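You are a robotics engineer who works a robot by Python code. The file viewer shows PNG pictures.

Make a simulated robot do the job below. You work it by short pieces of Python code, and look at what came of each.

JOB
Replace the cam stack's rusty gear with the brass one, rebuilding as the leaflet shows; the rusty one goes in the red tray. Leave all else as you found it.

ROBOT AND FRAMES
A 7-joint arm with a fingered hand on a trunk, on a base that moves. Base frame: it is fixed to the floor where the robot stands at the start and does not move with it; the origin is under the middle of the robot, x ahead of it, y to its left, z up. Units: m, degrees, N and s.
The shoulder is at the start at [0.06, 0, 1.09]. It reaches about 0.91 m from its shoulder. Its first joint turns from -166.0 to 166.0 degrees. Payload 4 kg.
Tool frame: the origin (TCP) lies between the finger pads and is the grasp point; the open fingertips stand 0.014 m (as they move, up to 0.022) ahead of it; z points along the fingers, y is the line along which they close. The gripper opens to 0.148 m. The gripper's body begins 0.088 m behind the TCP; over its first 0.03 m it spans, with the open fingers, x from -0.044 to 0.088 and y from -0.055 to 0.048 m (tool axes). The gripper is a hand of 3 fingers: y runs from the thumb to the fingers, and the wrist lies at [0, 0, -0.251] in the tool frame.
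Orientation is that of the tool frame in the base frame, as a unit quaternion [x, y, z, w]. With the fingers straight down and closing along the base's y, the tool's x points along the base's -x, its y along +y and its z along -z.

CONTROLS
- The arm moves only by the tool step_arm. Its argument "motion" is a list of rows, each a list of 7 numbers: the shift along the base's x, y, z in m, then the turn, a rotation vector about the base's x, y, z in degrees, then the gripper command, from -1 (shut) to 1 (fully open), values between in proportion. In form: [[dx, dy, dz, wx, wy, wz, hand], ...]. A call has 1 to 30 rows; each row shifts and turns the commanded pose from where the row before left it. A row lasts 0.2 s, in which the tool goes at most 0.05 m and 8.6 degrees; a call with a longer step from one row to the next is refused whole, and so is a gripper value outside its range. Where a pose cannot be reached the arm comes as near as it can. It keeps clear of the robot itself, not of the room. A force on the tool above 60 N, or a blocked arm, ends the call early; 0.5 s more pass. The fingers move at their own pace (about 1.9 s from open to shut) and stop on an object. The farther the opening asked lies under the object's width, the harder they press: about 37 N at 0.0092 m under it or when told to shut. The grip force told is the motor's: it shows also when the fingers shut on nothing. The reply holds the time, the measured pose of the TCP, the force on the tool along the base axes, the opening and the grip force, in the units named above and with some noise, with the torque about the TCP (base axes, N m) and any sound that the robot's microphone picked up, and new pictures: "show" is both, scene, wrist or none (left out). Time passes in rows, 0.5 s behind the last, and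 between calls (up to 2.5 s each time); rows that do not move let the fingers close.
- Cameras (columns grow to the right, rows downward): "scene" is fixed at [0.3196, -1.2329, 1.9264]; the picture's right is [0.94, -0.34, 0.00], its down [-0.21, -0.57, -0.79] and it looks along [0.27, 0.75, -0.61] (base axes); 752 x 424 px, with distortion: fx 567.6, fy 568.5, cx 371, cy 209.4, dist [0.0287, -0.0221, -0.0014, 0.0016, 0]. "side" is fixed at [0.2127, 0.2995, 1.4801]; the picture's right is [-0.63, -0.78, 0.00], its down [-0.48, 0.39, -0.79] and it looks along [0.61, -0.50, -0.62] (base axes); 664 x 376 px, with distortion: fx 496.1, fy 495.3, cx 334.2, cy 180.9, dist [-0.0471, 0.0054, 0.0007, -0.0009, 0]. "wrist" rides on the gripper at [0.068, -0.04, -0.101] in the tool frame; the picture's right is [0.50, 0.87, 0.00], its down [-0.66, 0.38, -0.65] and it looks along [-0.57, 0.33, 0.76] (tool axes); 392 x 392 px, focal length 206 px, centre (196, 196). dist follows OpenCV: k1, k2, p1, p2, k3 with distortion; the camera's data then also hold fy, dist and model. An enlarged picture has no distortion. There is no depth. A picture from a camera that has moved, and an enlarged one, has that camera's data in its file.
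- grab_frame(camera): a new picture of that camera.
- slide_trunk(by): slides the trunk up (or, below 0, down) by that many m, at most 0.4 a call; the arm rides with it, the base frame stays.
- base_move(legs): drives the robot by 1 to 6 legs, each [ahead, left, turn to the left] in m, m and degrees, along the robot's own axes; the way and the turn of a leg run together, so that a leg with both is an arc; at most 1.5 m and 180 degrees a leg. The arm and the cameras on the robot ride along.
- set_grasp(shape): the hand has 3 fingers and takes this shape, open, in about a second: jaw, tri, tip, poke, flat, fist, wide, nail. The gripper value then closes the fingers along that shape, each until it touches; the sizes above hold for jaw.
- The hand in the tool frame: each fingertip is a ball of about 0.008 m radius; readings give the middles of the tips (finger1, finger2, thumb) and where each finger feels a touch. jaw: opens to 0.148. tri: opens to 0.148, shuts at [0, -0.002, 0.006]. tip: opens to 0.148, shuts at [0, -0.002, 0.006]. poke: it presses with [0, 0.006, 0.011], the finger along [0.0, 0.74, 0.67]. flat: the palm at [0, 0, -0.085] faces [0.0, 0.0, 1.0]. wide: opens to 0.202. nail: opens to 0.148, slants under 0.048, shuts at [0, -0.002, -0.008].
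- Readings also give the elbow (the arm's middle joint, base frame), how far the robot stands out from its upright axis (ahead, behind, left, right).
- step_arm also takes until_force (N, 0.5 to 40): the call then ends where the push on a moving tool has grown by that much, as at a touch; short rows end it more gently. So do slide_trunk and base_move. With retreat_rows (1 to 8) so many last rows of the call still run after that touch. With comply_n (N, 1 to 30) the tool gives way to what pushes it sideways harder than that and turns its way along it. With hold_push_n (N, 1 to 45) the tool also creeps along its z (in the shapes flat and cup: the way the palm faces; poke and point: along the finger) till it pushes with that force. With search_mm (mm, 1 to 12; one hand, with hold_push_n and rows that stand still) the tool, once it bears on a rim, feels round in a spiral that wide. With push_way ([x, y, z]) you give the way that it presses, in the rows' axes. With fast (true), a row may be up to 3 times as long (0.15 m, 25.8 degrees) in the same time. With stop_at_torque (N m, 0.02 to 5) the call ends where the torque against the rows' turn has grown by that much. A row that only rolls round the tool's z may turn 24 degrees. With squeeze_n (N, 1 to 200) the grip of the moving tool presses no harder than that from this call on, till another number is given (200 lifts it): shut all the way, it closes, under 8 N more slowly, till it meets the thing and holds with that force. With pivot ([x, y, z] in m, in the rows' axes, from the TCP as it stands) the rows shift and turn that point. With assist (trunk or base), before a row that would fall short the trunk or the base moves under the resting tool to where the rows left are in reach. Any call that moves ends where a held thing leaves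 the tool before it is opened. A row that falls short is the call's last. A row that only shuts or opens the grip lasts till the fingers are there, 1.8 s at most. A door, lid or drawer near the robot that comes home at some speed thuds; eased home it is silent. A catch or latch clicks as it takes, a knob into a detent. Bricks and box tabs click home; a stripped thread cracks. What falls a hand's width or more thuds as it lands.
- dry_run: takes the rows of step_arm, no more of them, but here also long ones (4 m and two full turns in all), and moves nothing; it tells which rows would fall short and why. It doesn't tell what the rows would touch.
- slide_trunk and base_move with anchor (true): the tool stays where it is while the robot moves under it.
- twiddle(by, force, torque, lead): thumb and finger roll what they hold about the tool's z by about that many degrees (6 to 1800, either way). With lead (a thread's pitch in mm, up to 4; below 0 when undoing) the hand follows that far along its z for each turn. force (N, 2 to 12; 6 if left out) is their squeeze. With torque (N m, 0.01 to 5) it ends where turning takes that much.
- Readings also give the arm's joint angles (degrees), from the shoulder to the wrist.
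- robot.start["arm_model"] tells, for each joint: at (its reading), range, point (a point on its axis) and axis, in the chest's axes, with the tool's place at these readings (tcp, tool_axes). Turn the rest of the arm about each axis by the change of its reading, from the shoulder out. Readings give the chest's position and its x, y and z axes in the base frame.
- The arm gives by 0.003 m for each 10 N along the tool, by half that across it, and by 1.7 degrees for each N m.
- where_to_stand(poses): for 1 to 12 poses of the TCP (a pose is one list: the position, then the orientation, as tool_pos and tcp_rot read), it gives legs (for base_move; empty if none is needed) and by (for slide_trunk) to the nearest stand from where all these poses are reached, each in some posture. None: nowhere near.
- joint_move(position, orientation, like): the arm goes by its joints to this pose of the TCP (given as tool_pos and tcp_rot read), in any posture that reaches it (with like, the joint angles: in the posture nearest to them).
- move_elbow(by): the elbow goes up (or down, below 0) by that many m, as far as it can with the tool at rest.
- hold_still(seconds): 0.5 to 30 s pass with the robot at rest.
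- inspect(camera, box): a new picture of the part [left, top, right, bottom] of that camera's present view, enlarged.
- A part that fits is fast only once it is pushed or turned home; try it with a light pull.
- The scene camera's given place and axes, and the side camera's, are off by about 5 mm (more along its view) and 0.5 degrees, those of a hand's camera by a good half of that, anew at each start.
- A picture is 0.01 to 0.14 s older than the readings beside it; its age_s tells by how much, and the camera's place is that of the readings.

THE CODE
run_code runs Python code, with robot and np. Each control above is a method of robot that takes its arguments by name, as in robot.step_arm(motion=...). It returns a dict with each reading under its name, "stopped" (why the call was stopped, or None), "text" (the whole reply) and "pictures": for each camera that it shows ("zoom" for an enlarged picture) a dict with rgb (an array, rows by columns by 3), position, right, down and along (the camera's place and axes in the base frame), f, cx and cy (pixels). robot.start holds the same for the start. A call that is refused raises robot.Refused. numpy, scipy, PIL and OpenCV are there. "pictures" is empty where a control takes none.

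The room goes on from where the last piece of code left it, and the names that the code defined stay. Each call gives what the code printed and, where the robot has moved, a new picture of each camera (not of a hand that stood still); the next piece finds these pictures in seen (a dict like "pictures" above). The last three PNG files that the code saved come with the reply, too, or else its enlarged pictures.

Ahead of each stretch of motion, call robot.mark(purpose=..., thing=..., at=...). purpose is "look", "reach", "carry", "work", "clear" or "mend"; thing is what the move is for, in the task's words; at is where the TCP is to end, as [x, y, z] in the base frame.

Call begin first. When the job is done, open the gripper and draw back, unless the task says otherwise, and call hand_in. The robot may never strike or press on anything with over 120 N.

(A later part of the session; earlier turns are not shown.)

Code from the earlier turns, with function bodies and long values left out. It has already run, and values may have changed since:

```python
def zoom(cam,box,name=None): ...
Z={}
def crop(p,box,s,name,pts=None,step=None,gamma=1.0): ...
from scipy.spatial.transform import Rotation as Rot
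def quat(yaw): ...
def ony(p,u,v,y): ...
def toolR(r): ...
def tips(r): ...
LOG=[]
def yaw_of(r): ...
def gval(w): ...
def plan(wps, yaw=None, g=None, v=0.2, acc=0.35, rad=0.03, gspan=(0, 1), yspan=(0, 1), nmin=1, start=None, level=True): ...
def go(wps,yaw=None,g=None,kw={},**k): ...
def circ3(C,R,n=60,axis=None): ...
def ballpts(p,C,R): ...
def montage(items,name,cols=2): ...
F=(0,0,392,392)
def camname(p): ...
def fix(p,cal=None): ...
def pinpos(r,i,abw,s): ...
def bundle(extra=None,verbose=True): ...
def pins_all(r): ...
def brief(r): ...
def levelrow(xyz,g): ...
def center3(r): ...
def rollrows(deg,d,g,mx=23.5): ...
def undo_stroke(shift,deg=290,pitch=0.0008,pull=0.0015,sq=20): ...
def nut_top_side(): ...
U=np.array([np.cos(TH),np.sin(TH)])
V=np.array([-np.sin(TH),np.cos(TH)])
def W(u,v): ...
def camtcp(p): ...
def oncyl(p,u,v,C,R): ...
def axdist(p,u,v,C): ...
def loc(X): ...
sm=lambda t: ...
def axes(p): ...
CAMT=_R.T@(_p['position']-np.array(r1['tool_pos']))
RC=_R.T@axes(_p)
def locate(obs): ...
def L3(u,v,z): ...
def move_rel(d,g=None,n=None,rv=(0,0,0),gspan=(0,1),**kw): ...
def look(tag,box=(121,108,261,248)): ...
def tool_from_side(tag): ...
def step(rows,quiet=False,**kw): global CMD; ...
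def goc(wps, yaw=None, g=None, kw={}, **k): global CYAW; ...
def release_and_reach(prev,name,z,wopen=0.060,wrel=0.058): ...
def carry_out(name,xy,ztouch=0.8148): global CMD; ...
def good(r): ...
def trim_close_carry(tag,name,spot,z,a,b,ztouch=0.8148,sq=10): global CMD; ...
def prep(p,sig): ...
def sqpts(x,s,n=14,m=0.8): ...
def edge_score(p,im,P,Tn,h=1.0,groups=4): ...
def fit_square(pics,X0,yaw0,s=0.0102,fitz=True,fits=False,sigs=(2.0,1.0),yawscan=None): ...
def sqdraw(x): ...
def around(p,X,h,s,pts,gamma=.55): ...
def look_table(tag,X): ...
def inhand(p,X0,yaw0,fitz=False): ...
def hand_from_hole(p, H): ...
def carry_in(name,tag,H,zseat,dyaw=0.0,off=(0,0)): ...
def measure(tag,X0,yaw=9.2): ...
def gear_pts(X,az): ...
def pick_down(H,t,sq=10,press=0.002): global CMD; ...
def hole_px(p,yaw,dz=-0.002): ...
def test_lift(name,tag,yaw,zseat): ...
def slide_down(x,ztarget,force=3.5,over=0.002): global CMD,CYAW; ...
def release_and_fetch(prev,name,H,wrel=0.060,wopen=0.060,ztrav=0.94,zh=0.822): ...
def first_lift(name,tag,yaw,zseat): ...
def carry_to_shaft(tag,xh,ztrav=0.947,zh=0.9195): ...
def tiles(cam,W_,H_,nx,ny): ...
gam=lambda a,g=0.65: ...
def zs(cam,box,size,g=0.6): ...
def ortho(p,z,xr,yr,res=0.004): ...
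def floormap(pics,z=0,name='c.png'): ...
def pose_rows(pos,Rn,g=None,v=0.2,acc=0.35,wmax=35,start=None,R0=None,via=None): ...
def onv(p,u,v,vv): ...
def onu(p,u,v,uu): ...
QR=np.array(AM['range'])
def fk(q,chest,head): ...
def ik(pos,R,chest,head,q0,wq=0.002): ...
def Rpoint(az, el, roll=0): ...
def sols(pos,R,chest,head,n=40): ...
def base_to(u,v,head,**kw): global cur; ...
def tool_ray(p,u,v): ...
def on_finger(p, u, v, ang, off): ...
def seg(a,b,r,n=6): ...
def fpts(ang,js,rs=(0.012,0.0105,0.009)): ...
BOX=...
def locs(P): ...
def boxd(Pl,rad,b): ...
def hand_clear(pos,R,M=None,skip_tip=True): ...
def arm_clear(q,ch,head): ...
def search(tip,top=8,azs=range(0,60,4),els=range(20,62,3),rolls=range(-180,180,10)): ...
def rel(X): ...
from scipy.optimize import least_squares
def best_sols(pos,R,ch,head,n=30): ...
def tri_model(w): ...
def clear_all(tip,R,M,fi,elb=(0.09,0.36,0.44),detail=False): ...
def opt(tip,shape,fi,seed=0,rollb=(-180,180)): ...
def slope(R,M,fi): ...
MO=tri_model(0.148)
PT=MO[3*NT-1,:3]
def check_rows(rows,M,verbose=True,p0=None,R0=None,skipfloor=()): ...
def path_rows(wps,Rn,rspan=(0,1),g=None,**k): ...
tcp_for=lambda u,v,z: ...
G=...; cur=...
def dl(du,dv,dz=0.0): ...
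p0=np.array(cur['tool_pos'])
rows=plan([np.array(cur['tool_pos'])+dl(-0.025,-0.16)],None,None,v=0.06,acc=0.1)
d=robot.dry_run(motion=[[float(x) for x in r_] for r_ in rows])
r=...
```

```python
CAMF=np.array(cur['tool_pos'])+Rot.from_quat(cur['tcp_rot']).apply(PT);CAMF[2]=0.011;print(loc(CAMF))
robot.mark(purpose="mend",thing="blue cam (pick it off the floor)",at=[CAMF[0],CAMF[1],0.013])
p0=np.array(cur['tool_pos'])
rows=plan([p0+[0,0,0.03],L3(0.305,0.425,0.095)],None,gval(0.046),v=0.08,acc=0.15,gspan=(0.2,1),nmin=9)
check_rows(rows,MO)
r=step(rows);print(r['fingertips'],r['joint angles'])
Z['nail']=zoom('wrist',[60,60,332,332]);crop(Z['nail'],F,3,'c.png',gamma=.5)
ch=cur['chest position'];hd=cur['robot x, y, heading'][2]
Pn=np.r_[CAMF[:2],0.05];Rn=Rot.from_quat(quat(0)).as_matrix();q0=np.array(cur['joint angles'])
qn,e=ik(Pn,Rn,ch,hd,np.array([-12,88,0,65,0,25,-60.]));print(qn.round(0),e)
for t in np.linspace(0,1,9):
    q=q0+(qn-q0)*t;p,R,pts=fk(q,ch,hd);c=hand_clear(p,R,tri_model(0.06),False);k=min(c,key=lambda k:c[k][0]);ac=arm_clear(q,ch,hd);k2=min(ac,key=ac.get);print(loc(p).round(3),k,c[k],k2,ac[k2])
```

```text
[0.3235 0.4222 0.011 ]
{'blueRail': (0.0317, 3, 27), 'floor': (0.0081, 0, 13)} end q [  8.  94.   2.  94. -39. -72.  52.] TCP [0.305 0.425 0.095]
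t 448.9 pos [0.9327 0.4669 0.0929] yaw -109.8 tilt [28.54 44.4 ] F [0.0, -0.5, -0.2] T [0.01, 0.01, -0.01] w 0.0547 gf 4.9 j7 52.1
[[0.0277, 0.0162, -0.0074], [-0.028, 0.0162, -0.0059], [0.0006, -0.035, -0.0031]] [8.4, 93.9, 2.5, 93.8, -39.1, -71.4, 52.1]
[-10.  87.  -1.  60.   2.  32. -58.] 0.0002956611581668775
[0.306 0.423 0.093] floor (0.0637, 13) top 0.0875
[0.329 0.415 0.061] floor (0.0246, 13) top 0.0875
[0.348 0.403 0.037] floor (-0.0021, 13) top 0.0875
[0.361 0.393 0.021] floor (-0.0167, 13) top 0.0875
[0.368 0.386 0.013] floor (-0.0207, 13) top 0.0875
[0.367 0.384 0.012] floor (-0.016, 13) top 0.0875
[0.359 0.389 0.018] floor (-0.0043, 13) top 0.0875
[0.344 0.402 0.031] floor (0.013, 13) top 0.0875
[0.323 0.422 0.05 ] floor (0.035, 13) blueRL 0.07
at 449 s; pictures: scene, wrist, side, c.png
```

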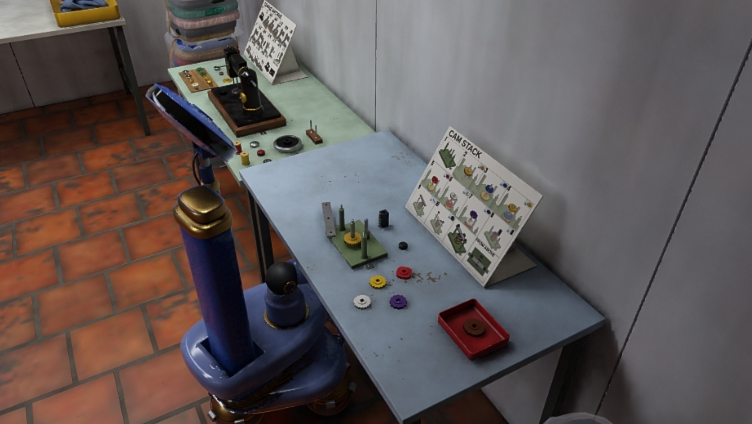

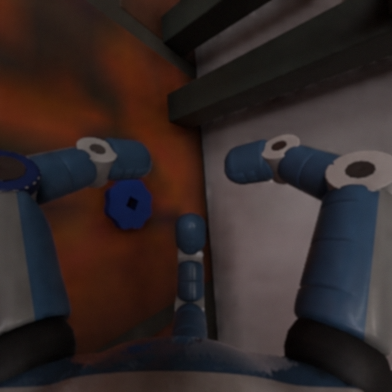

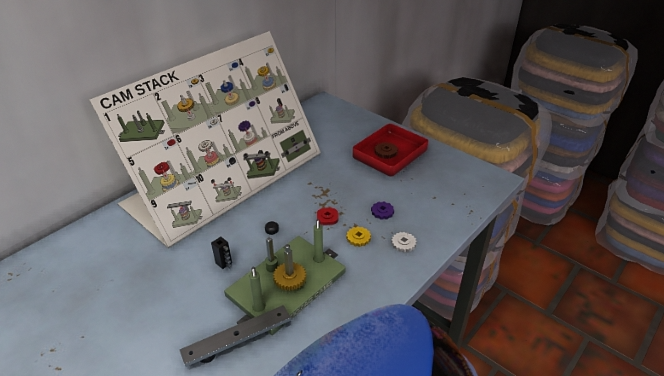

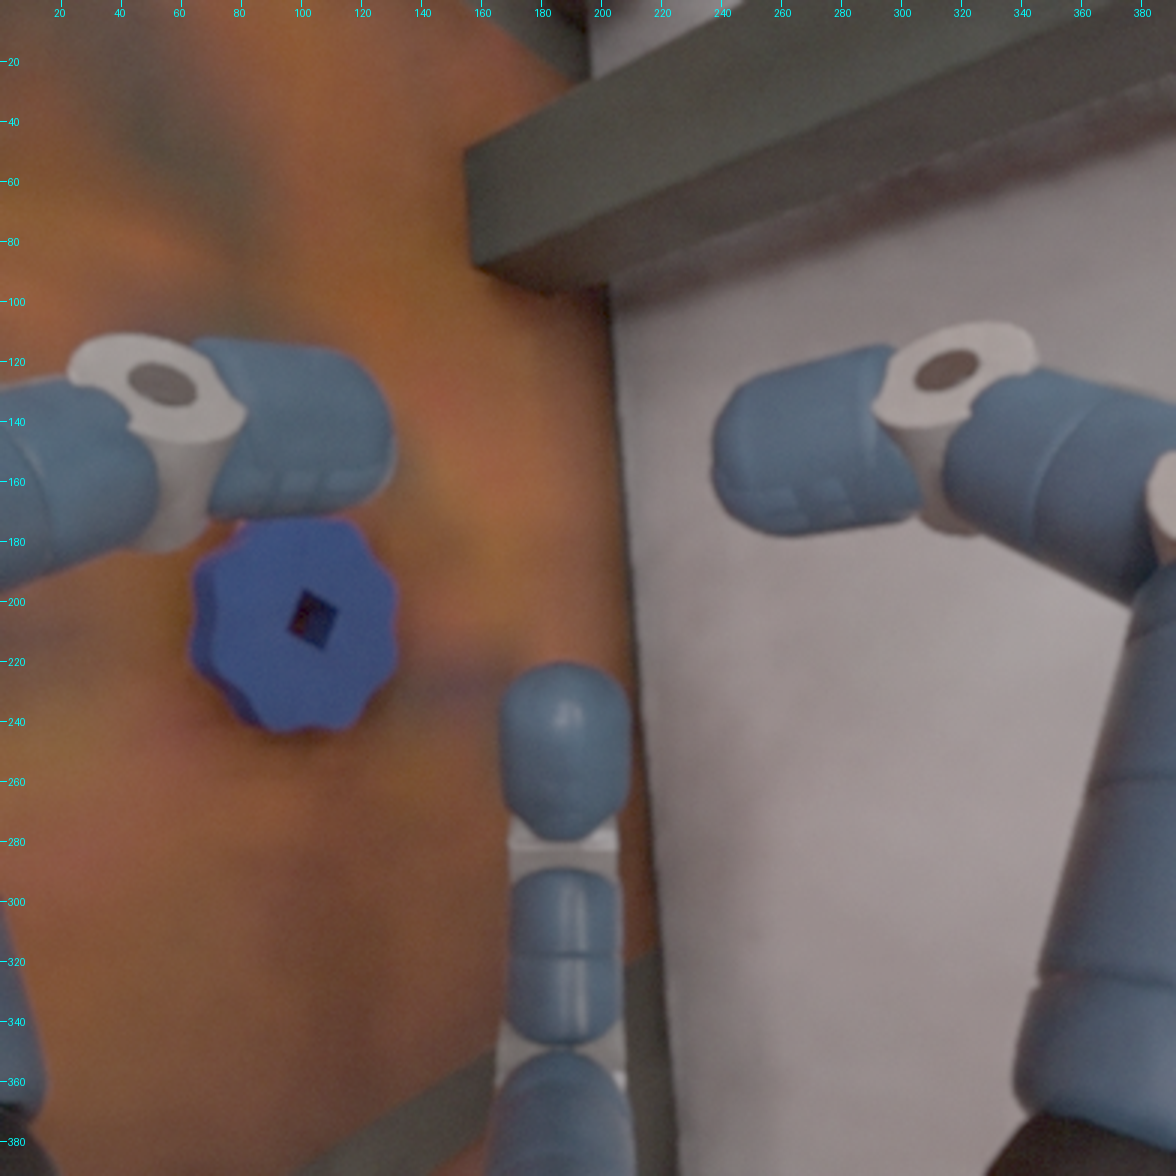

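```python
r=robot.hold_still(seconds=0.5);cur=r;brief(r);print(r['fingertips'])
pw=robot.grab_frame(camera='wrist')['pictures']['wrist']
print('nail joints',on_finger(pw,95,148,-90,0.01),on_finger(pw,279,146,30,0.01),on_finger(pw,361,170,30,0.01))
xh=max((fit_square([fix(Z['nail'])],CAMF+[a,b,0],y_,s=0.01035,fitz=False,sigs=(2.,1.)) for a in (-.003,0,.003) for b in (-.003,0,.003) for y_ in (-25,-10,5)),key=lambda a:a[1]);print(xh,loc(xh[0][:3]))
for zz,yaw in ((0.11,0),(0.12,0),(0.12,-20)):
    Pn=np.r_[xh[0][:2],zz];Rn=Rot.from_quat(quat(yaw)).as_matrix();q0=np.array(cur['joint angles'])
    qn,e=ik(Pn,Rn,ch,hd,np.array([-12,78,0,65,0,35,-60.]));print(zz,qn.round(0),round(e,4))
    out=[]
    for t in np.linspace(0,1,13):
        q=q0+(qn-q0)*t;p,R,pts=fk(q,ch,hd);c=hand_clear(p,R,tri_model(0.06),False);k=min(c,key=lambda k:c[k][0]);ac=arm_clear(q,ch,hd);k2=min(ac,key=ac.get);out.append((k,c[k][0],k2,ac[k2]))
    print(min(out,key=lambda a:a[1]),min(out,key=lambda a:a[3]))
```

```text
t 449.6 pos [0.9326 0.4674 0.0927] yaw -109.8 tilt [28.54 44.4 ] F [-0.14, -0.24, 0.25] T [0.0, 0.0, -0.02] w 0.0471 gf 0.2 j7 52.0
[[0.0274, 0.0149, -0.0075], [-0.0255, 0.015, -0.0076], [-0.0002, -0.0323, -0.0061]]
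nail joints [ 0.05   -0.0219] [ 0.0497 -0.02  ] [ 0.0644 -0.0492]
(array([  0.9514,   0.4613,   0.011 , -19.3775,   0.0103]), np.float64(1.5391061305999756)) [0.3216 0.4166 0.011 ]
0.11 [-10.  77.  -1.  71.   2.  32. -58.] 0.0002
('floor', 0.0057, 'top', 0.0875) ('blueRail', 0.0581, 'top', 0.0462)
0.12 [-10.  75.  -1.  73.   2.  32. -58.] 0.0002
('floor', 0.0096, 'top', 0.0875) ('blueRail', 0.0568, 'top', 0.0372)
0.12 [-12.  75.  -5.  73.   9.  32. -43.] 0.0004
('floor', 0.0083, 'top', 0.0875) ('blueRail', 0.0447, 'top', 0.0378)
at 450 s; pictures: scene, wrist, side
```

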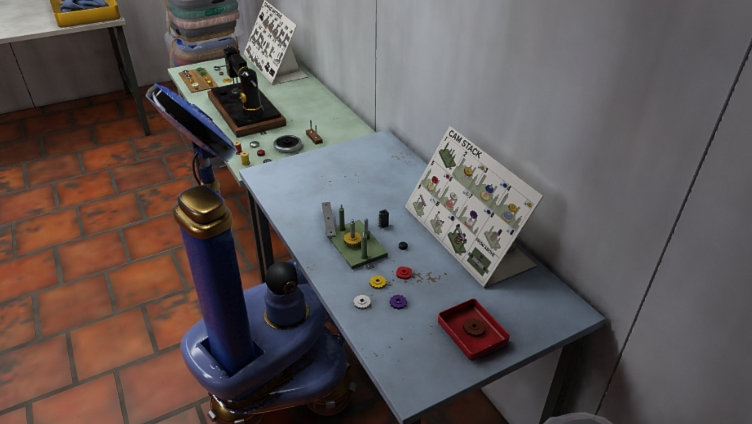

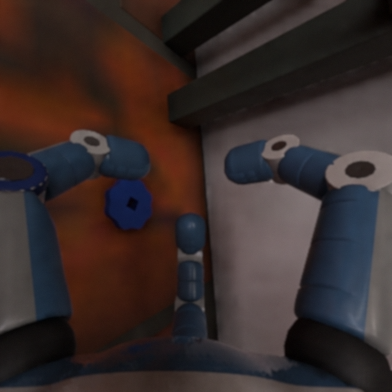

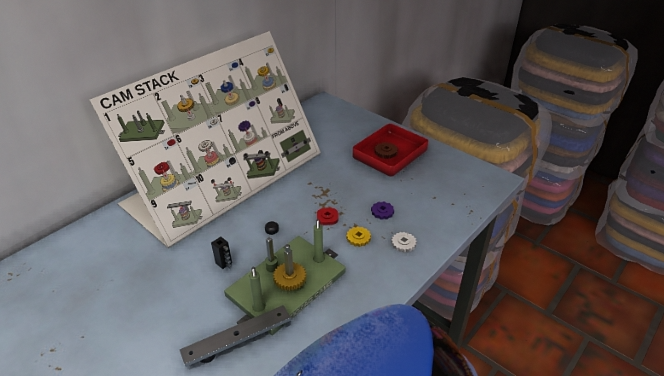

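```python
def wrist_path_rows(qn,Pn,n,g=None,gspan=(0,1),via=None):
    ch=cur['chest position'];hd=cur['robot x, y, heading'][2];q0=np.array(cur['joint angles'],float);p0,R0,_=fk(q0,ch,hd)
    off=np.array(cur['tool_pos'])-p0;Pn=np.array(Pn)-off;rows=[];pp,Rp=p0,R0;qs=[];g=G if g is None else g
    for i in range(1,n+1):
        t=i/n;s=t*t*(3-2*t);ql=q0+(qn-q0)*s;pt=p0+(Pn-p0)*s+(0 if via is None else np.array(via)*4*s*(1-s))
        o=least_squares(lambda y:np.r_[(fk(np.r_[y,ql[4:]],ch,hd)[0]-pt)*100,(y-ql[:4])*0.002],ql[:4]);q=np.r_[o.x,ql[4:]];qs.append(q)
        p,R,_=fk(q,ch,hd);rows.append([*(p-pp),*Rot.from_matrix(R@Rp.T).as_rotvec(degrees=True),G+(g-G)*np.clip((t-gspan[0])/(gspan[1]-gspan[0]),0,1)]);pp,Rp=p,R
    return [[float(x) for x in r_] for r_ in rows],np.array(qs)
CF=np.r_[xh[0][:2],0.011]
Pn=np.r_[CF[:2],0.05];qn,e=ik(Pn,Rot.from_quat(quat(0)).as_matrix(),ch,hd,np.array([-10,87,0,60,0,32,-58.]))
rows,qs=wrist_path_rows(qn,Pn,27,via=[0,0,0.02]);print(qs[::3].round(0),max(np.linalg.norm(r_[3:6]) for r_ in rows))
check_rows(rows,tri_model(0.06));print(robot.dry_run(motion=rows)['text'])
```

```text
[[  8.  94.   3.  94. -39. -71.  52.]
 [  8.  90.   3.  97. -37. -65.  46.]
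 [  6.  84.   4. 100. -32. -54.  34.]
 [  3.  79.   5. 101. -27. -40.  18.]
 [ -1.  76.   5.  98. -20. -23.   0.]
 [ -4.  76.   4.  90. -14.  -6. -18.]
 [ -7.  78.   2.  81.  -8.  10. -34.]
 [ -8.  83.   1.  71.  -3.  22. -48.]
 [ -9.  86.  -0.  63.  -0.  30. -56.]] 6.847127467501084
{'arm-top': (0.039, 15, -1), 'floor': (0.0349, 26, 27)} end q [  8.  92.  32.  62. -55.  40. -28.] TCP [0.3216 0.4166 0.05  ]
every row is in reach
fingertips at the last pose, as now bent (base frame): [[0.925, 0.476, 0.059], [0.978, 0.476, 0.059], [0.952, 0.429, 0.057]]
at 450 s; pictures: scene, wrist, side
```

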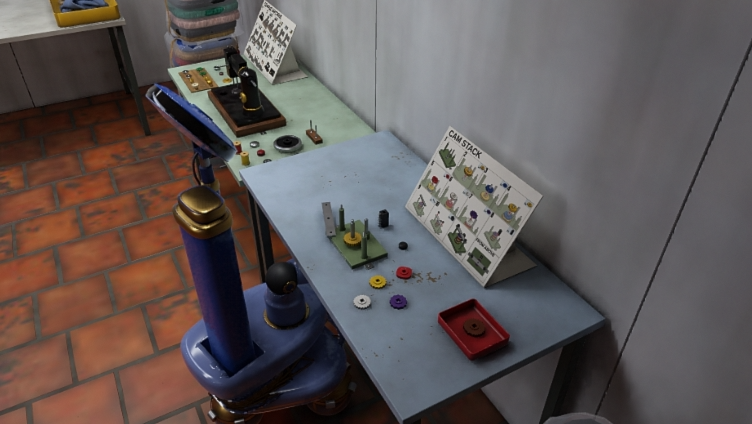

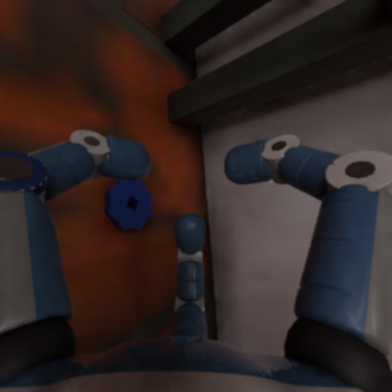

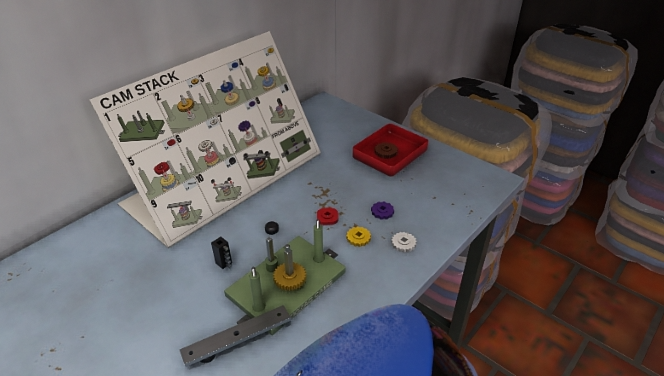

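```python
r=step(rows);print(r['fingertips'],r['joint angles'],loc(r['elbow']),r['chest position'])
CMD=Pn.copy();CYAW=0.0
Z['fl7']=zoom('wrist',[106,70,286,250]);crop(Z['fl7'],F,3,'c.png',gamma=.5)
```

```text
t 455.3 pos [0.9521 0.4611 0.0499] yaw -0.2 tilt [ 0.23 -0.46] F [-0.2, 0.4, -0.1] T [0.02, 0.01, -0.03] w 0.0471 gf 0.0 j7 -26.4
[[0.0274, 0.0149, -0.0075], [-0.0267, 0.015, -0.0075], [-0.0003, -0.0309, -0.0083]] [10.0, 93.4, 35.5, 61.1, -60.1, 42.6, -26.4] [0.1597 0.2479 0.5275] [0.4447, 0.1449, 0.5769]
at 455 s; pictures: scene, wrist, side, c.png
```

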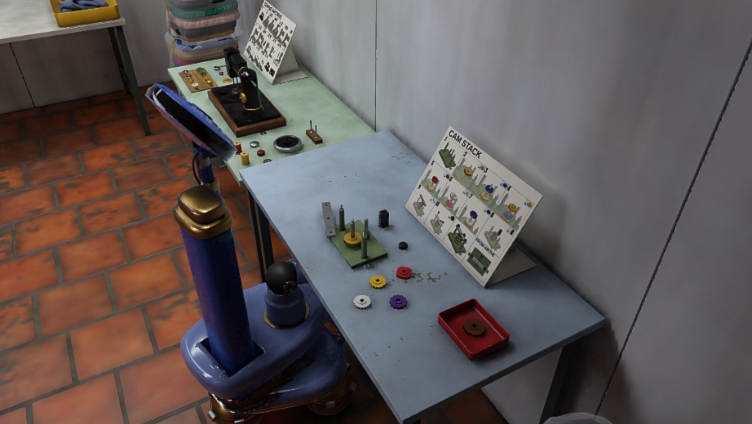

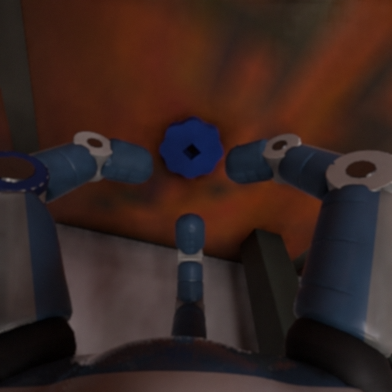

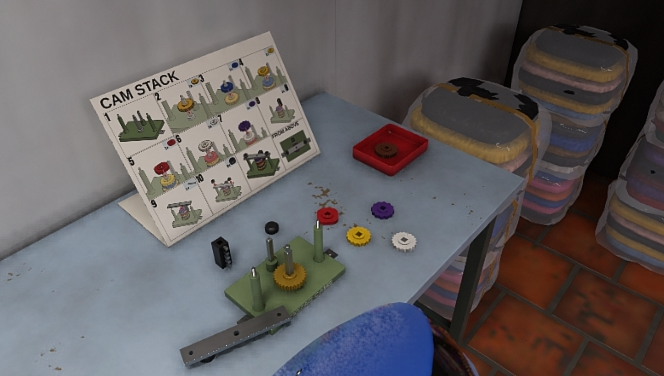

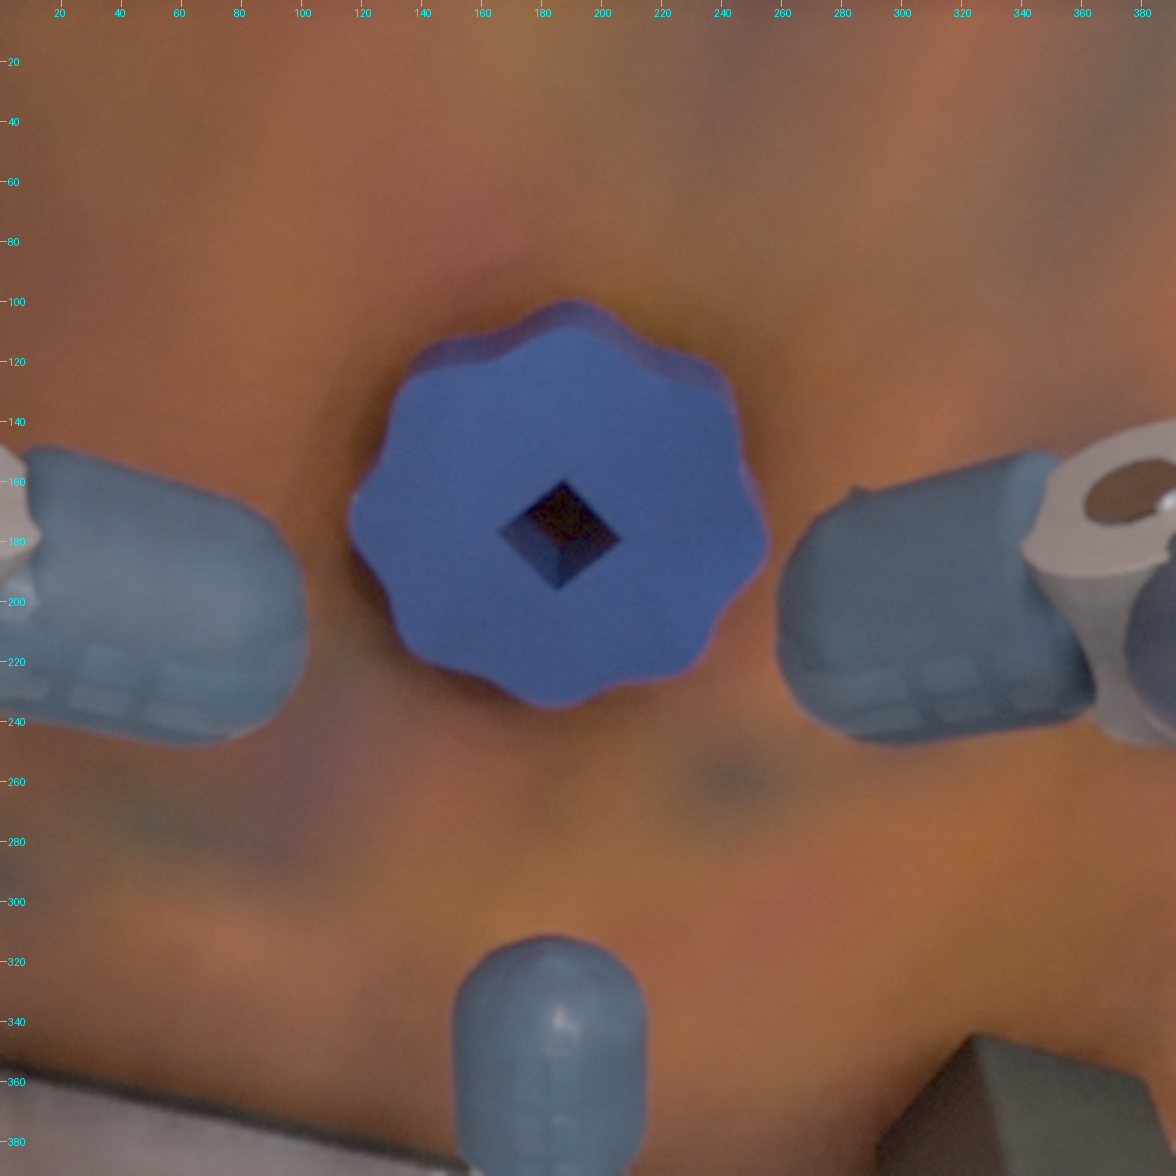

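```python
for i,r in enumerate(LOG[:108]):
    if r.get('touch') and r['shape']=='tri' and 0.036<r['width']<0.056 and all(t_ is not None for t_ in r['touch']):
        T=np.array(r['touch']);Fp=np.array(r['fingertips'])
        print(i,r['t'],np.array(r['tool_pos']),'w',r['width'],'gf',r['gripper_force'],'touch z',T[:,2],'tip z',Fp[:,2],'dr',(np.linalg.norm(Fp[:,:2],axis=1)-np.linalg.norm(T[:,:2],axis=1)).round(4))
x7=max((fit_square([fix(Z['fl7'])],CF+[a,b,0],-17,s=0.01035,fitz=False,sigs=(3.,1.)) for a in (-.002,0,.002) for b in (-.002,0,.002)),key=lambda a:a[1]);print(x7)
pf=fix(Z['fl7']);R=axes(pf)@RC.T;t=pf['position']-R@CAMT;print(t,x7[0][:3]-t)
```

```text
76 264.9 [0.6999 0.0003 0.892 ] w 0.0436 gf 9.5 touch z [0.0062 0.0057 0.0052] tip z [0.0054 0.0057 0.0052] dr [0.0044 0.0052 0.0048]
77 269.3 [ 0.7424 -0.2588  0.8225] w 0.0435 gf 9.9 touch z [0.0061 0.0061 0.0044] tip z [0.0054 0.0064 0.0052] dr [0.0055 0.0072 0.0045]
78 270.6 [ 0.7433 -0.2592  0.8152] w 0.0447 gf 9.9 touch z [0.0058 0.0043 0.005 ] tip z [0.0049 0.005  0.0052] dr [0.0058 0.0065 0.0052]
81 277.4 [ 0.701  -0.0003  0.881 ] w 0.0428 gf 9.8 touch z [0.0063 0.0047 0.0052] tip z [0.0057 0.0052 0.0053] dr [0.0054 0.007  0.0051]
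82 281.9 [ 0.6523 -0.2304  0.8224] w 0.0427 gf 10.1 touch z [0.0055 0.0046 0.0052] tip z [0.0067 0.0052 0.0053] dr [0.0053 0.006  0.0045]
83 283.2 [ 0.6526 -0.2304  0.8149] w 0.0429 gf 10.4 touch z [0.0067 0.0053 0.0046] tip z [0.0067 0.0046 0.0053] dr [0.004  0.0051 0.0053]
86 289.9 [0.7014 0.0002 0.8707] w 0.0428 gf 10.4 touch z [0.0053 0.0064 0.0059] tip z [0.0045 0.0066 0.0056] dr [0.0052 0.005  0.0056]
87 293.9 [ 0.8023 -0.1583  0.8228] w 0.0428 gf 9.9 touch z [0.0051 0.0057 0.0058] tip z [0.0045 0.0066 0.0056] dr [0.0053 0.0058 0.0062]
88 295.1 [ 0.8019 -0.1599  0.8154] w 0.0429 gf 10.3 touch z [0.0051 0.0075 0.0059] tip z [0.0045 0.0054 0.0056] dr [0.0054 0.0063 0.0047]
91 301.2 [ 0.7016 -0.0021  0.8595] w 0.0437 gf 10.1 touch z [0.0051 0.0051 0.005 ] tip z [0.0055 0.0046 0.0064] dr [0.0051 0.007  0.0067]
92 305.1 [ 0.7181 -0.1709  0.8243] w 0.0432 gf 10.3 touch z [0.0052 0.0056 0.0055] tip z [0.0055 0.0046 0.0064] dr [0.0046 0.0052 0.0065]
93 306.4 [ 0.7198 -0.1721  0.8132] w 0.0432 gf 9.9 touch z [0.0044 0.0054 0.0052] tip z [0.0055 0.0046 0.0051] dr [0.0051 0.0041 0.0042]
96 312.7 [0.7005 0.001  0.8495] w 0.0436 gf 10.2 touch z [0.0051 0.0069 0.0055] tip z [0.0047 0.006  0.0051] dr [0.0052 0.0052 0.0066]
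97 316.7 [ 0.6275 -0.1436  0.8212] w 0.043 gf 10.1 touch z [0.0056 0.0064 0.0044] tip z [0.0047 0.0057 0.0051] dr [0.0051 0.0061 0.0063]
98 317.9 [ 0.6282 -0.1432  0.8153] w 0.0432 gf 10.4 touch z [0.0053 0.0056 0.0051] tip z [0.0047 0.0057 0.0051] dr [0.0053 0.005  0.006 ]
101 323.8 [0.7012 0.0018 0.8374] w 0.0503 gf 11.7 touch z [0.0053 0.0045 0.0049] tip z [0.006  0.0047 0.006 ] dr [0.0049 0.0051 0.0045]
102 329.7 [ 0.8928 -0.409   0.8528] w 0.05 gf 11.9 touch z [0.0058 0.0051 0.0053] tip z [0.006  0.0053 0.006 ] dr [0.0049 0.0049 0.0043]
103 331.9 [ 0.8919 -0.4089  0.8174] w 0.0505 gf 12.4 touch z [0.0054 0.0061 0.0059] tip z [0.005  0.0048 0.0062] dr [0.0049 0.0058 0.0051]
107 339.3 [ 0.8786 -0.2225  0.8173] w 0.05 gf 11.8 touch z [0.0065 0.0063 0.0064] tip z [0.0054 0.0064 0.0052] dr [0.0052 0.0044 0.0049]
(array([  0.9524,   0.4598,   0.011 , -19.3249,   0.0103]), np.float64(1.6269526481628418))
[0.9522 0.4601 0.0474] [ 0.0002 -0.0003 -0.0364]
at 455 s; pictures: none, as the robot has not moved
```

```python
g=gval(0.0505);d=(x7[0][:3]-t)[:2]
r=move_rel([*d,-0.032],g=g,gspan=(0,0.4),quiet=True);print(r['width'],r['fingertips'])
r=step([[0,0,-0.003,0,0,0,g]]*3+[[0,0,-0.002,0,0,0,g]]*6,until_force=3);print(r['fingertips'])
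Z['fl8']=zoom('wrist',[106,110,286,290]);crop(Z['fl8'],F,3,'c.png',gamma=.5)
```

```text
0.0498 [[0.0281, 0.0159, -0.0071], [-0.0277, 0.0159, -0.0071], [-0.0001, -0.0329, -0.0072]]
t 459.1 pos [0.9532 0.4609 0.0012] yaw -0.2 tilt [ 0.34 -0.46] F [-0.1, -1.0, 1.3] T [0.03, 0.02, 0.0] w 0.0501 gf 0.1 j7 -31.3 STOP stopped in row 9: the force on the tool changed by as much as was asked; the commanded pose now lies on the row's line, as far along as the tool got | touch: [[0.0256, 0.0159, 0.0004], [-0.0229, 0.0188, 0.0018], None]
[[0.0294, 0.0166, -0.0066], [-0.0284, 0.0159, -0.0069], [-0.0001, -0.0329, -0.0072]]
at 459 s; pictures: scene, wrist, side, c.png
```

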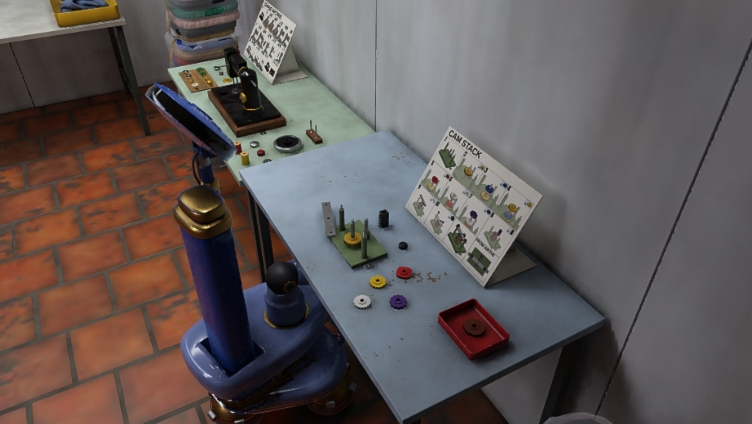

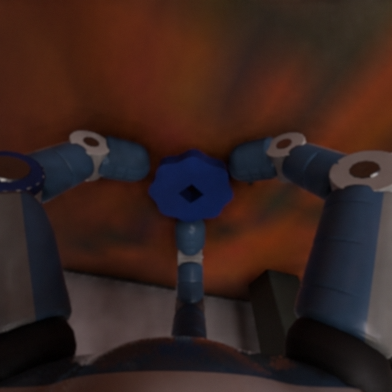

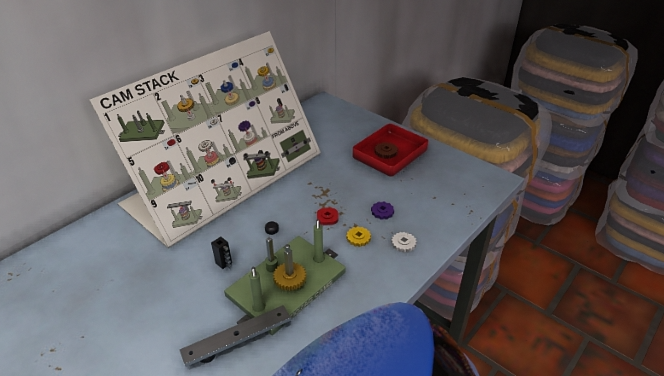

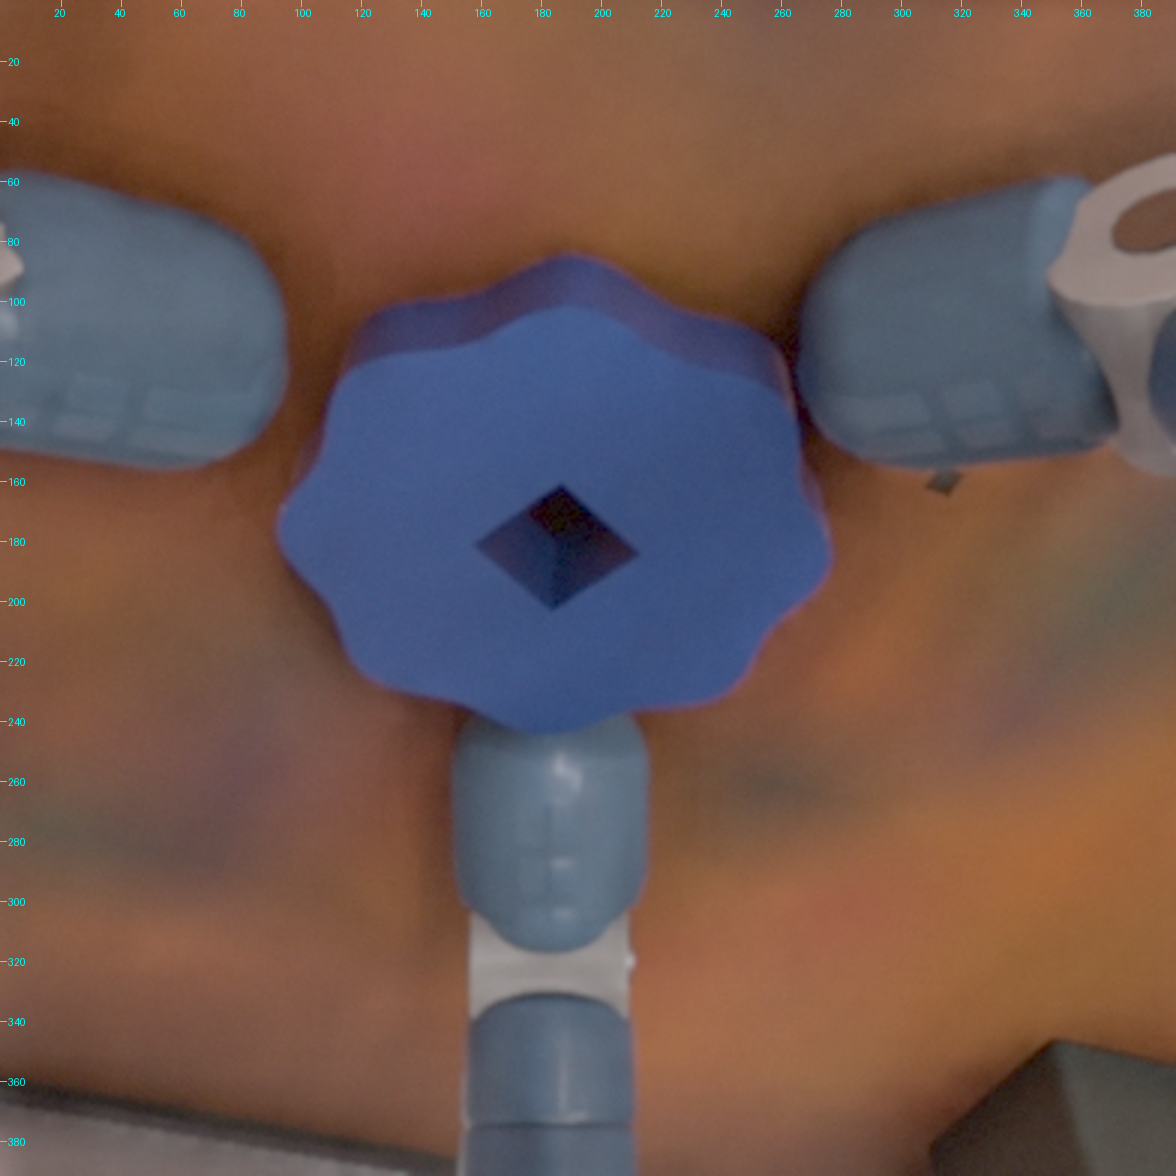

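```python
r=step([[0,0,0,0,0,0,-1]],squeeze_n=8);print(r['fingertips'])
r=robot.hold_still(seconds=0.8);cur=r;brief(r);print(r['fingertips'])
Z['fl9']=zoom('wrist',[106,110,286,290]);crop(Z['fl9'],F,3,'c.png',gamma=.5)
print(hole_px(Z['fl8'],-19.3,dz=0.011),hole_px(Z['fl9'],-19.3,dz=0.011))
```

```text
t 460.2 pos [0.9533 0.4609 0.0019] yaw -0.2 tilt [ 0.34 -0.46] F [-0.01, -0.27, 0.43] T [-0.02, 0.02, 0.06] w 0.0417 gf 8.2 j7 -31.3 | touch: [[0.0205, 0.0104, -0.0085], [-0.02, 0.0115, -0.0085], [0.001, -0.024, -0.008]]
[[0.025, 0.0134, -0.0093], [-0.0253, 0.0137, -0.0092], [0.0006, -0.0299, -0.0076]]
t 461.0 pos [0.9533 0.4609 0.0019] yaw -0.2 tilt [ 0.34 -0.46] F [-0.06, 0.01, 0.04] T [0.02, 0.01, -0.01] w 0.042 gf 7.7 j7 -31.3 | touch: [[0.0197, 0.0109, -0.0086], [-0.0201, 0.0112, -0.0092], [-0.0001, -0.024, -0.0076]]
[[0.025, 0.0134, -0.0093], [-0.0253, 0.0137, -0.0092], [0.0006, -0.0299, -0.0076]]
[184.9 182.9 -19.4] [177.7 183.8 -20.5]
at 461 s; pictures: scene, wrist, side, c.png
```

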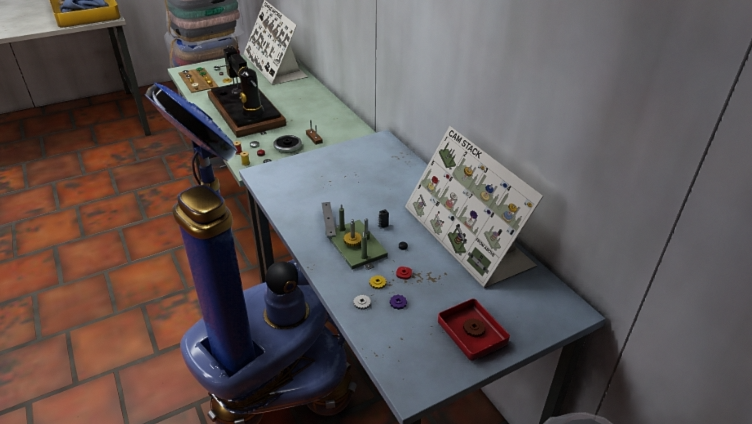

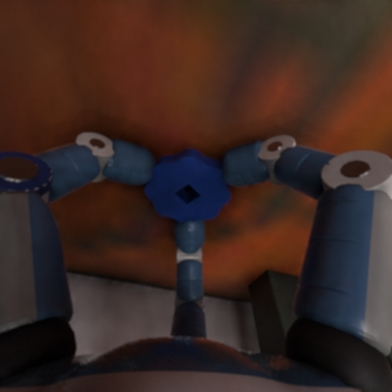

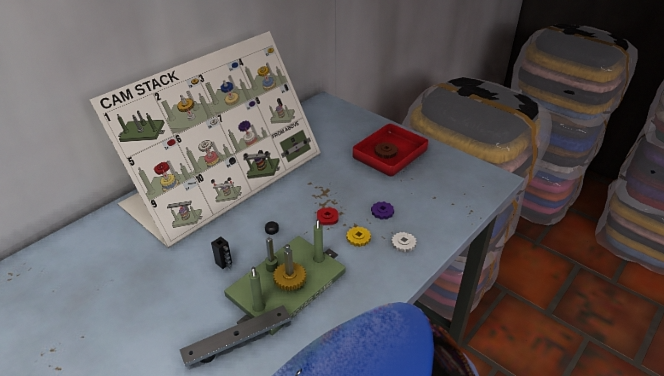

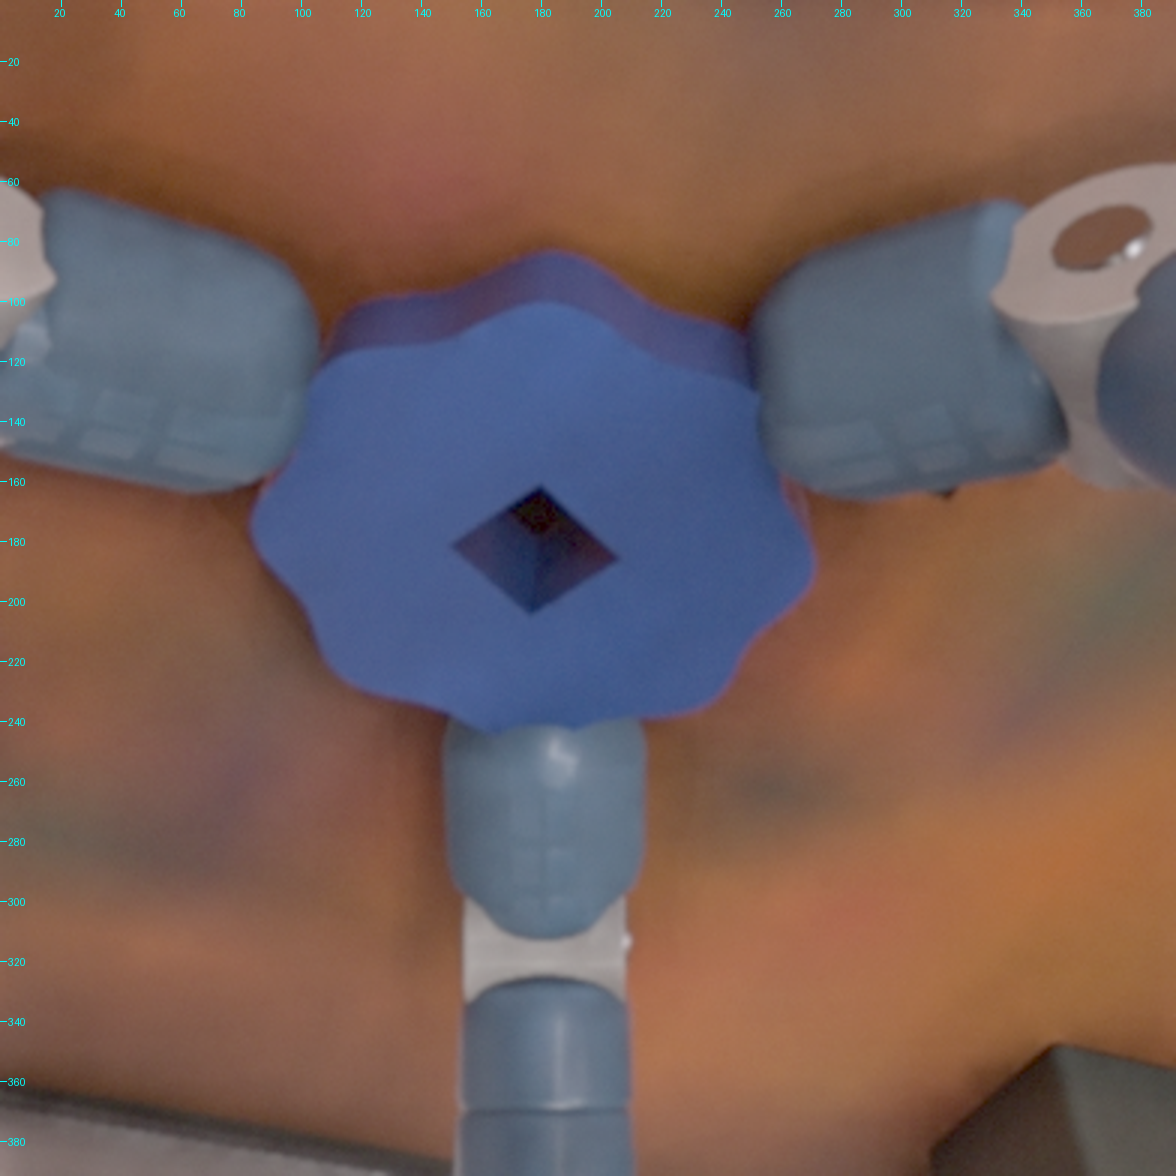

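```python
r=step([[0,0,0,0,0,0,-1]]*5,squeeze_n=3,hold_push_n=7);print(r['fingertips'])
Z['fl10']=zoom('wrist',[106,110,286,290]);print(hole_px(Z['fl10'],-20.5,dz=0.012))
r=step([[0,0,0,0,0,0,-1]]*4,squeeze_n=9);print(r['fingertips'])
Z['fl11']=zoom('wrist',[106,110,286,290]);print(hole_px(Z['fl11'],-20.5,dz=0.012));crop(Z['fl11'],F,3,'c.png',gamma=.5)
```

```text
t 462.3 pos [ 0.9537  0.4618 -0.0008] yaw -0.3 tilt [ 0.34 -0.46] F [-1.44, -0.55, 5.28] T [0.02, 0.01, -0.04] w 0.0457 gf 2.8 j7 -31.7 | touch: [[0.0205, 0.0114, -0.0054], [-0.0199, 0.0126, -0.0059], [0.0005, -0.0258, -0.0061]]
[[0.0257, 0.0133, -0.0092], [-0.0253, 0.0137, -0.0092], [0.0006, -0.0299, -0.0076]]
[177.5 184.2 -19.6]
t 463.2 pos [ 0.9538  0.4622 -0.0009] yaw -0.2 tilt [ 0.23 -0.34] F [-1.33, -0.58, 6.42] T [0.07, 0.01, 0.04] w 0.0423 gf 9.4 j7 -31.8 | touch: [[0.0206, 0.0123, -0.0056], [-0.02, 0.0111, -0.0062], [0.0004, -0.0241, -0.0089]]
[[0.0249, 0.0137, -0.009], [-0.0247, 0.0129, -0.009], [0.0003, -0.0307, -0.0092]]
[177.7 184.5 -20. ]
at 463 s; pictures: scene, wrist, side, c.png
```

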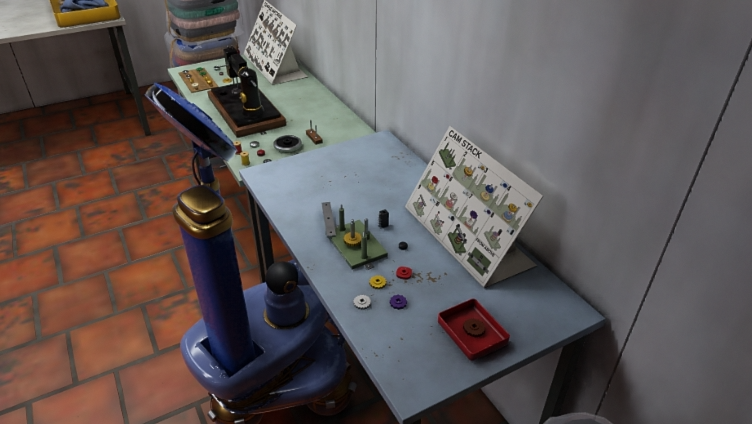

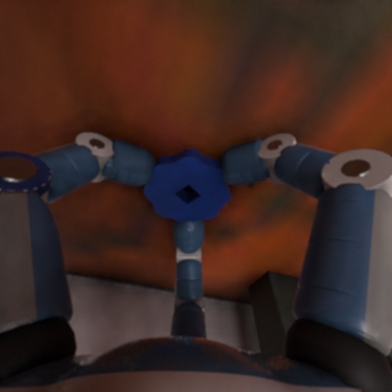

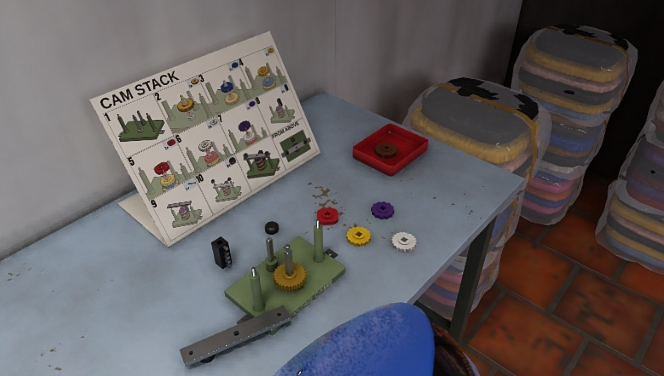

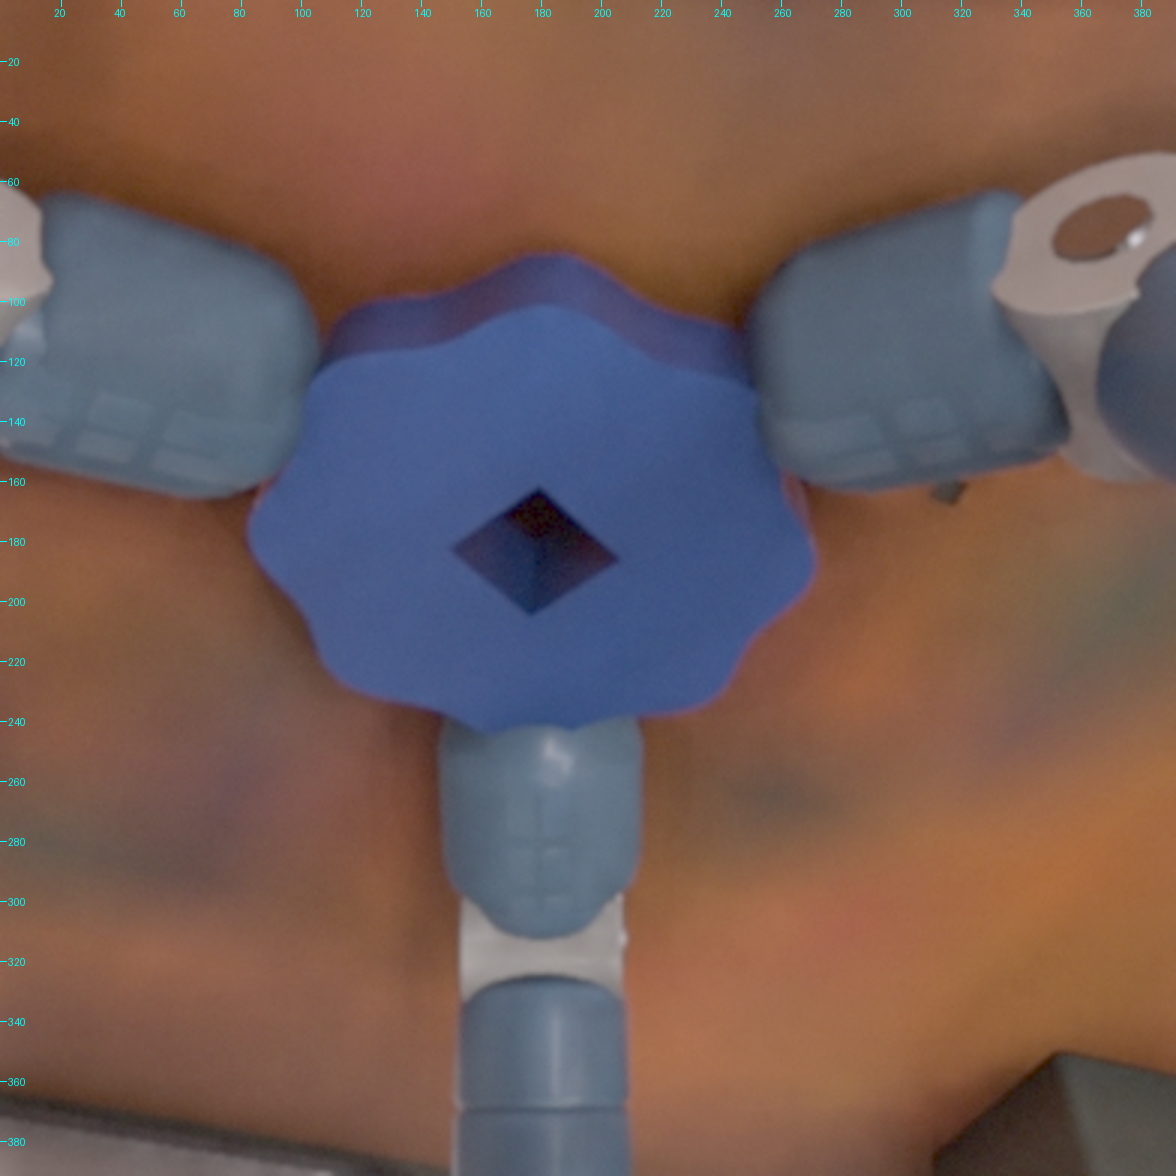

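```python
def list_sols(pos,R,ch,head,n=40):
    out={}
    for q in sols(pos,R,ch,head,n):
        m=np.min(np.r_[q-QR[:,0],QR[:,1]-q]);key=(int(q[5]>0),int(q[2]//20))
        if m>4 and (key not in out or m>out[key][1]): out[key]=(q.round(0),round(m),loc(fk(q,ch,head)[2][3]).round(2))
    for k in sorted(out): print('   ',*out[k])
chH=L3(-0.64,-0.14,1.09)
print('thumb up');list_sols(L3(-0.022,0,0.896),Rpoint(10,0,0),chH,9.2)
print('thumb down');list_sols(L3(-0.022,0,0.875),Rpoint(0,0,180),chH,9.2)
print('vertical');list_sols(L3(0,0,0.90),Rot.from_quat(quat(39)).as_matrix(),chH,9.2)
```

```text
thumb up
    [ -69.   87.  -51.  123.   33.  -73. -125.] 24 [-0.43  0.16  1.09]
    [ -44.   67.  -27.  123.   21.  -88. -155.] 17 [-0.34  0.07  1.19]
    [ 23.  75.  40. 123. -16. -91. 140.] 24 [-0.26 -0.25  1.15]
    [ 35.  88.  52. 123. -25. -84. 122.] 24 [-0.29 -0.31  1.08]
    [ 48. 109.  65. 123. -33. -72. 100.] 9 [-0.35 -0.35  0.97]
thumb down
    [-73.  88. -49. 118.  46. -60.  46.] 29 [-0.46  0.17  1.08]
    [-44.  68. -20. 118.  35. -84.  18.] 29 [-0.34  0.08  1.18]
    [-22.  65.   2. 118.  23. -94.  -1.] 21 [-0.28 -0.02  1.2 ]
    [ -4.  68.  20. 118.  11. -99. -17.] 16 [-0.26 -0.1   1.18]
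    [ 30.  95.  54. 118. -21. -95. -62.] 20 [-0.28 -0.28  1.04]
    [ -71.   85.  -46.  118. -134.   63. -137.] 29 [-0.44  0.17  1.09]
    [ -43.   68.  -19.  118. -146.   84. -163.] 9 [-0.34  0.07  1.19]
vertical
    [ -45.   80.  -85.   64. -101.  -90.   42.] 25 [-0.32  0.07  1.14]
    [ -43.   73.  -72.   64. -114.  -82.   44.] 33 [-0.32  0.06  1.18]
    [ -37.   63.  -51.   63. -134.  -73.   51.] 30 [-0.32  0.02  1.22]
    [  5.  58.  38.  63. 146. -68.  91.] 18 [-0.28 -0.14  1.24]
    [  9.  61.  47.  63. 137. -71.  95.] 27 [-0.27 -0.16  1.23]
    [ 18.  83.  90.  63.  96. -93. 106.] 22 [-0.25 -0.21  1.13]
    [ -42.   69.  -65.   63.   59.   79. -134.] 36 [-0.32  0.05  1.2 ]
    [ -28.   56.  -29.   63.   26.   66. -120.] 49 [-0.31 -0.01  1.25]
    [ -23.   54.  -19.   63.   17.   65. -115.] 50 [-0.31 -0.03  1.26]
    [  -7.   54.   13.   63.  -12.   64. -100.] 51 [-0.29 -0.1   1.26]
    [ -1.  55.  24.  63. -22.  65. -95.] 50 [-0.28 -0.12  1.25]
    [ 12.  65.  56.  63. -52.  75. -81.] 40 [-0.27 -0.18  1.21]
    [ 14.  69.  64.  63. -59.  78. -79.] 37 [-0.26 -0.19  1.2 ]
    [ 18.  82.  88.  63. -82.  92. -74.] 23 [-0.25 -0.21  1.14]
    [ 143.  -63.  129.   64.   47.   73. -129.] 18 [-0.32  0.03  1.22]
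at 463 s; pictures: none, as the robot has not moved
```

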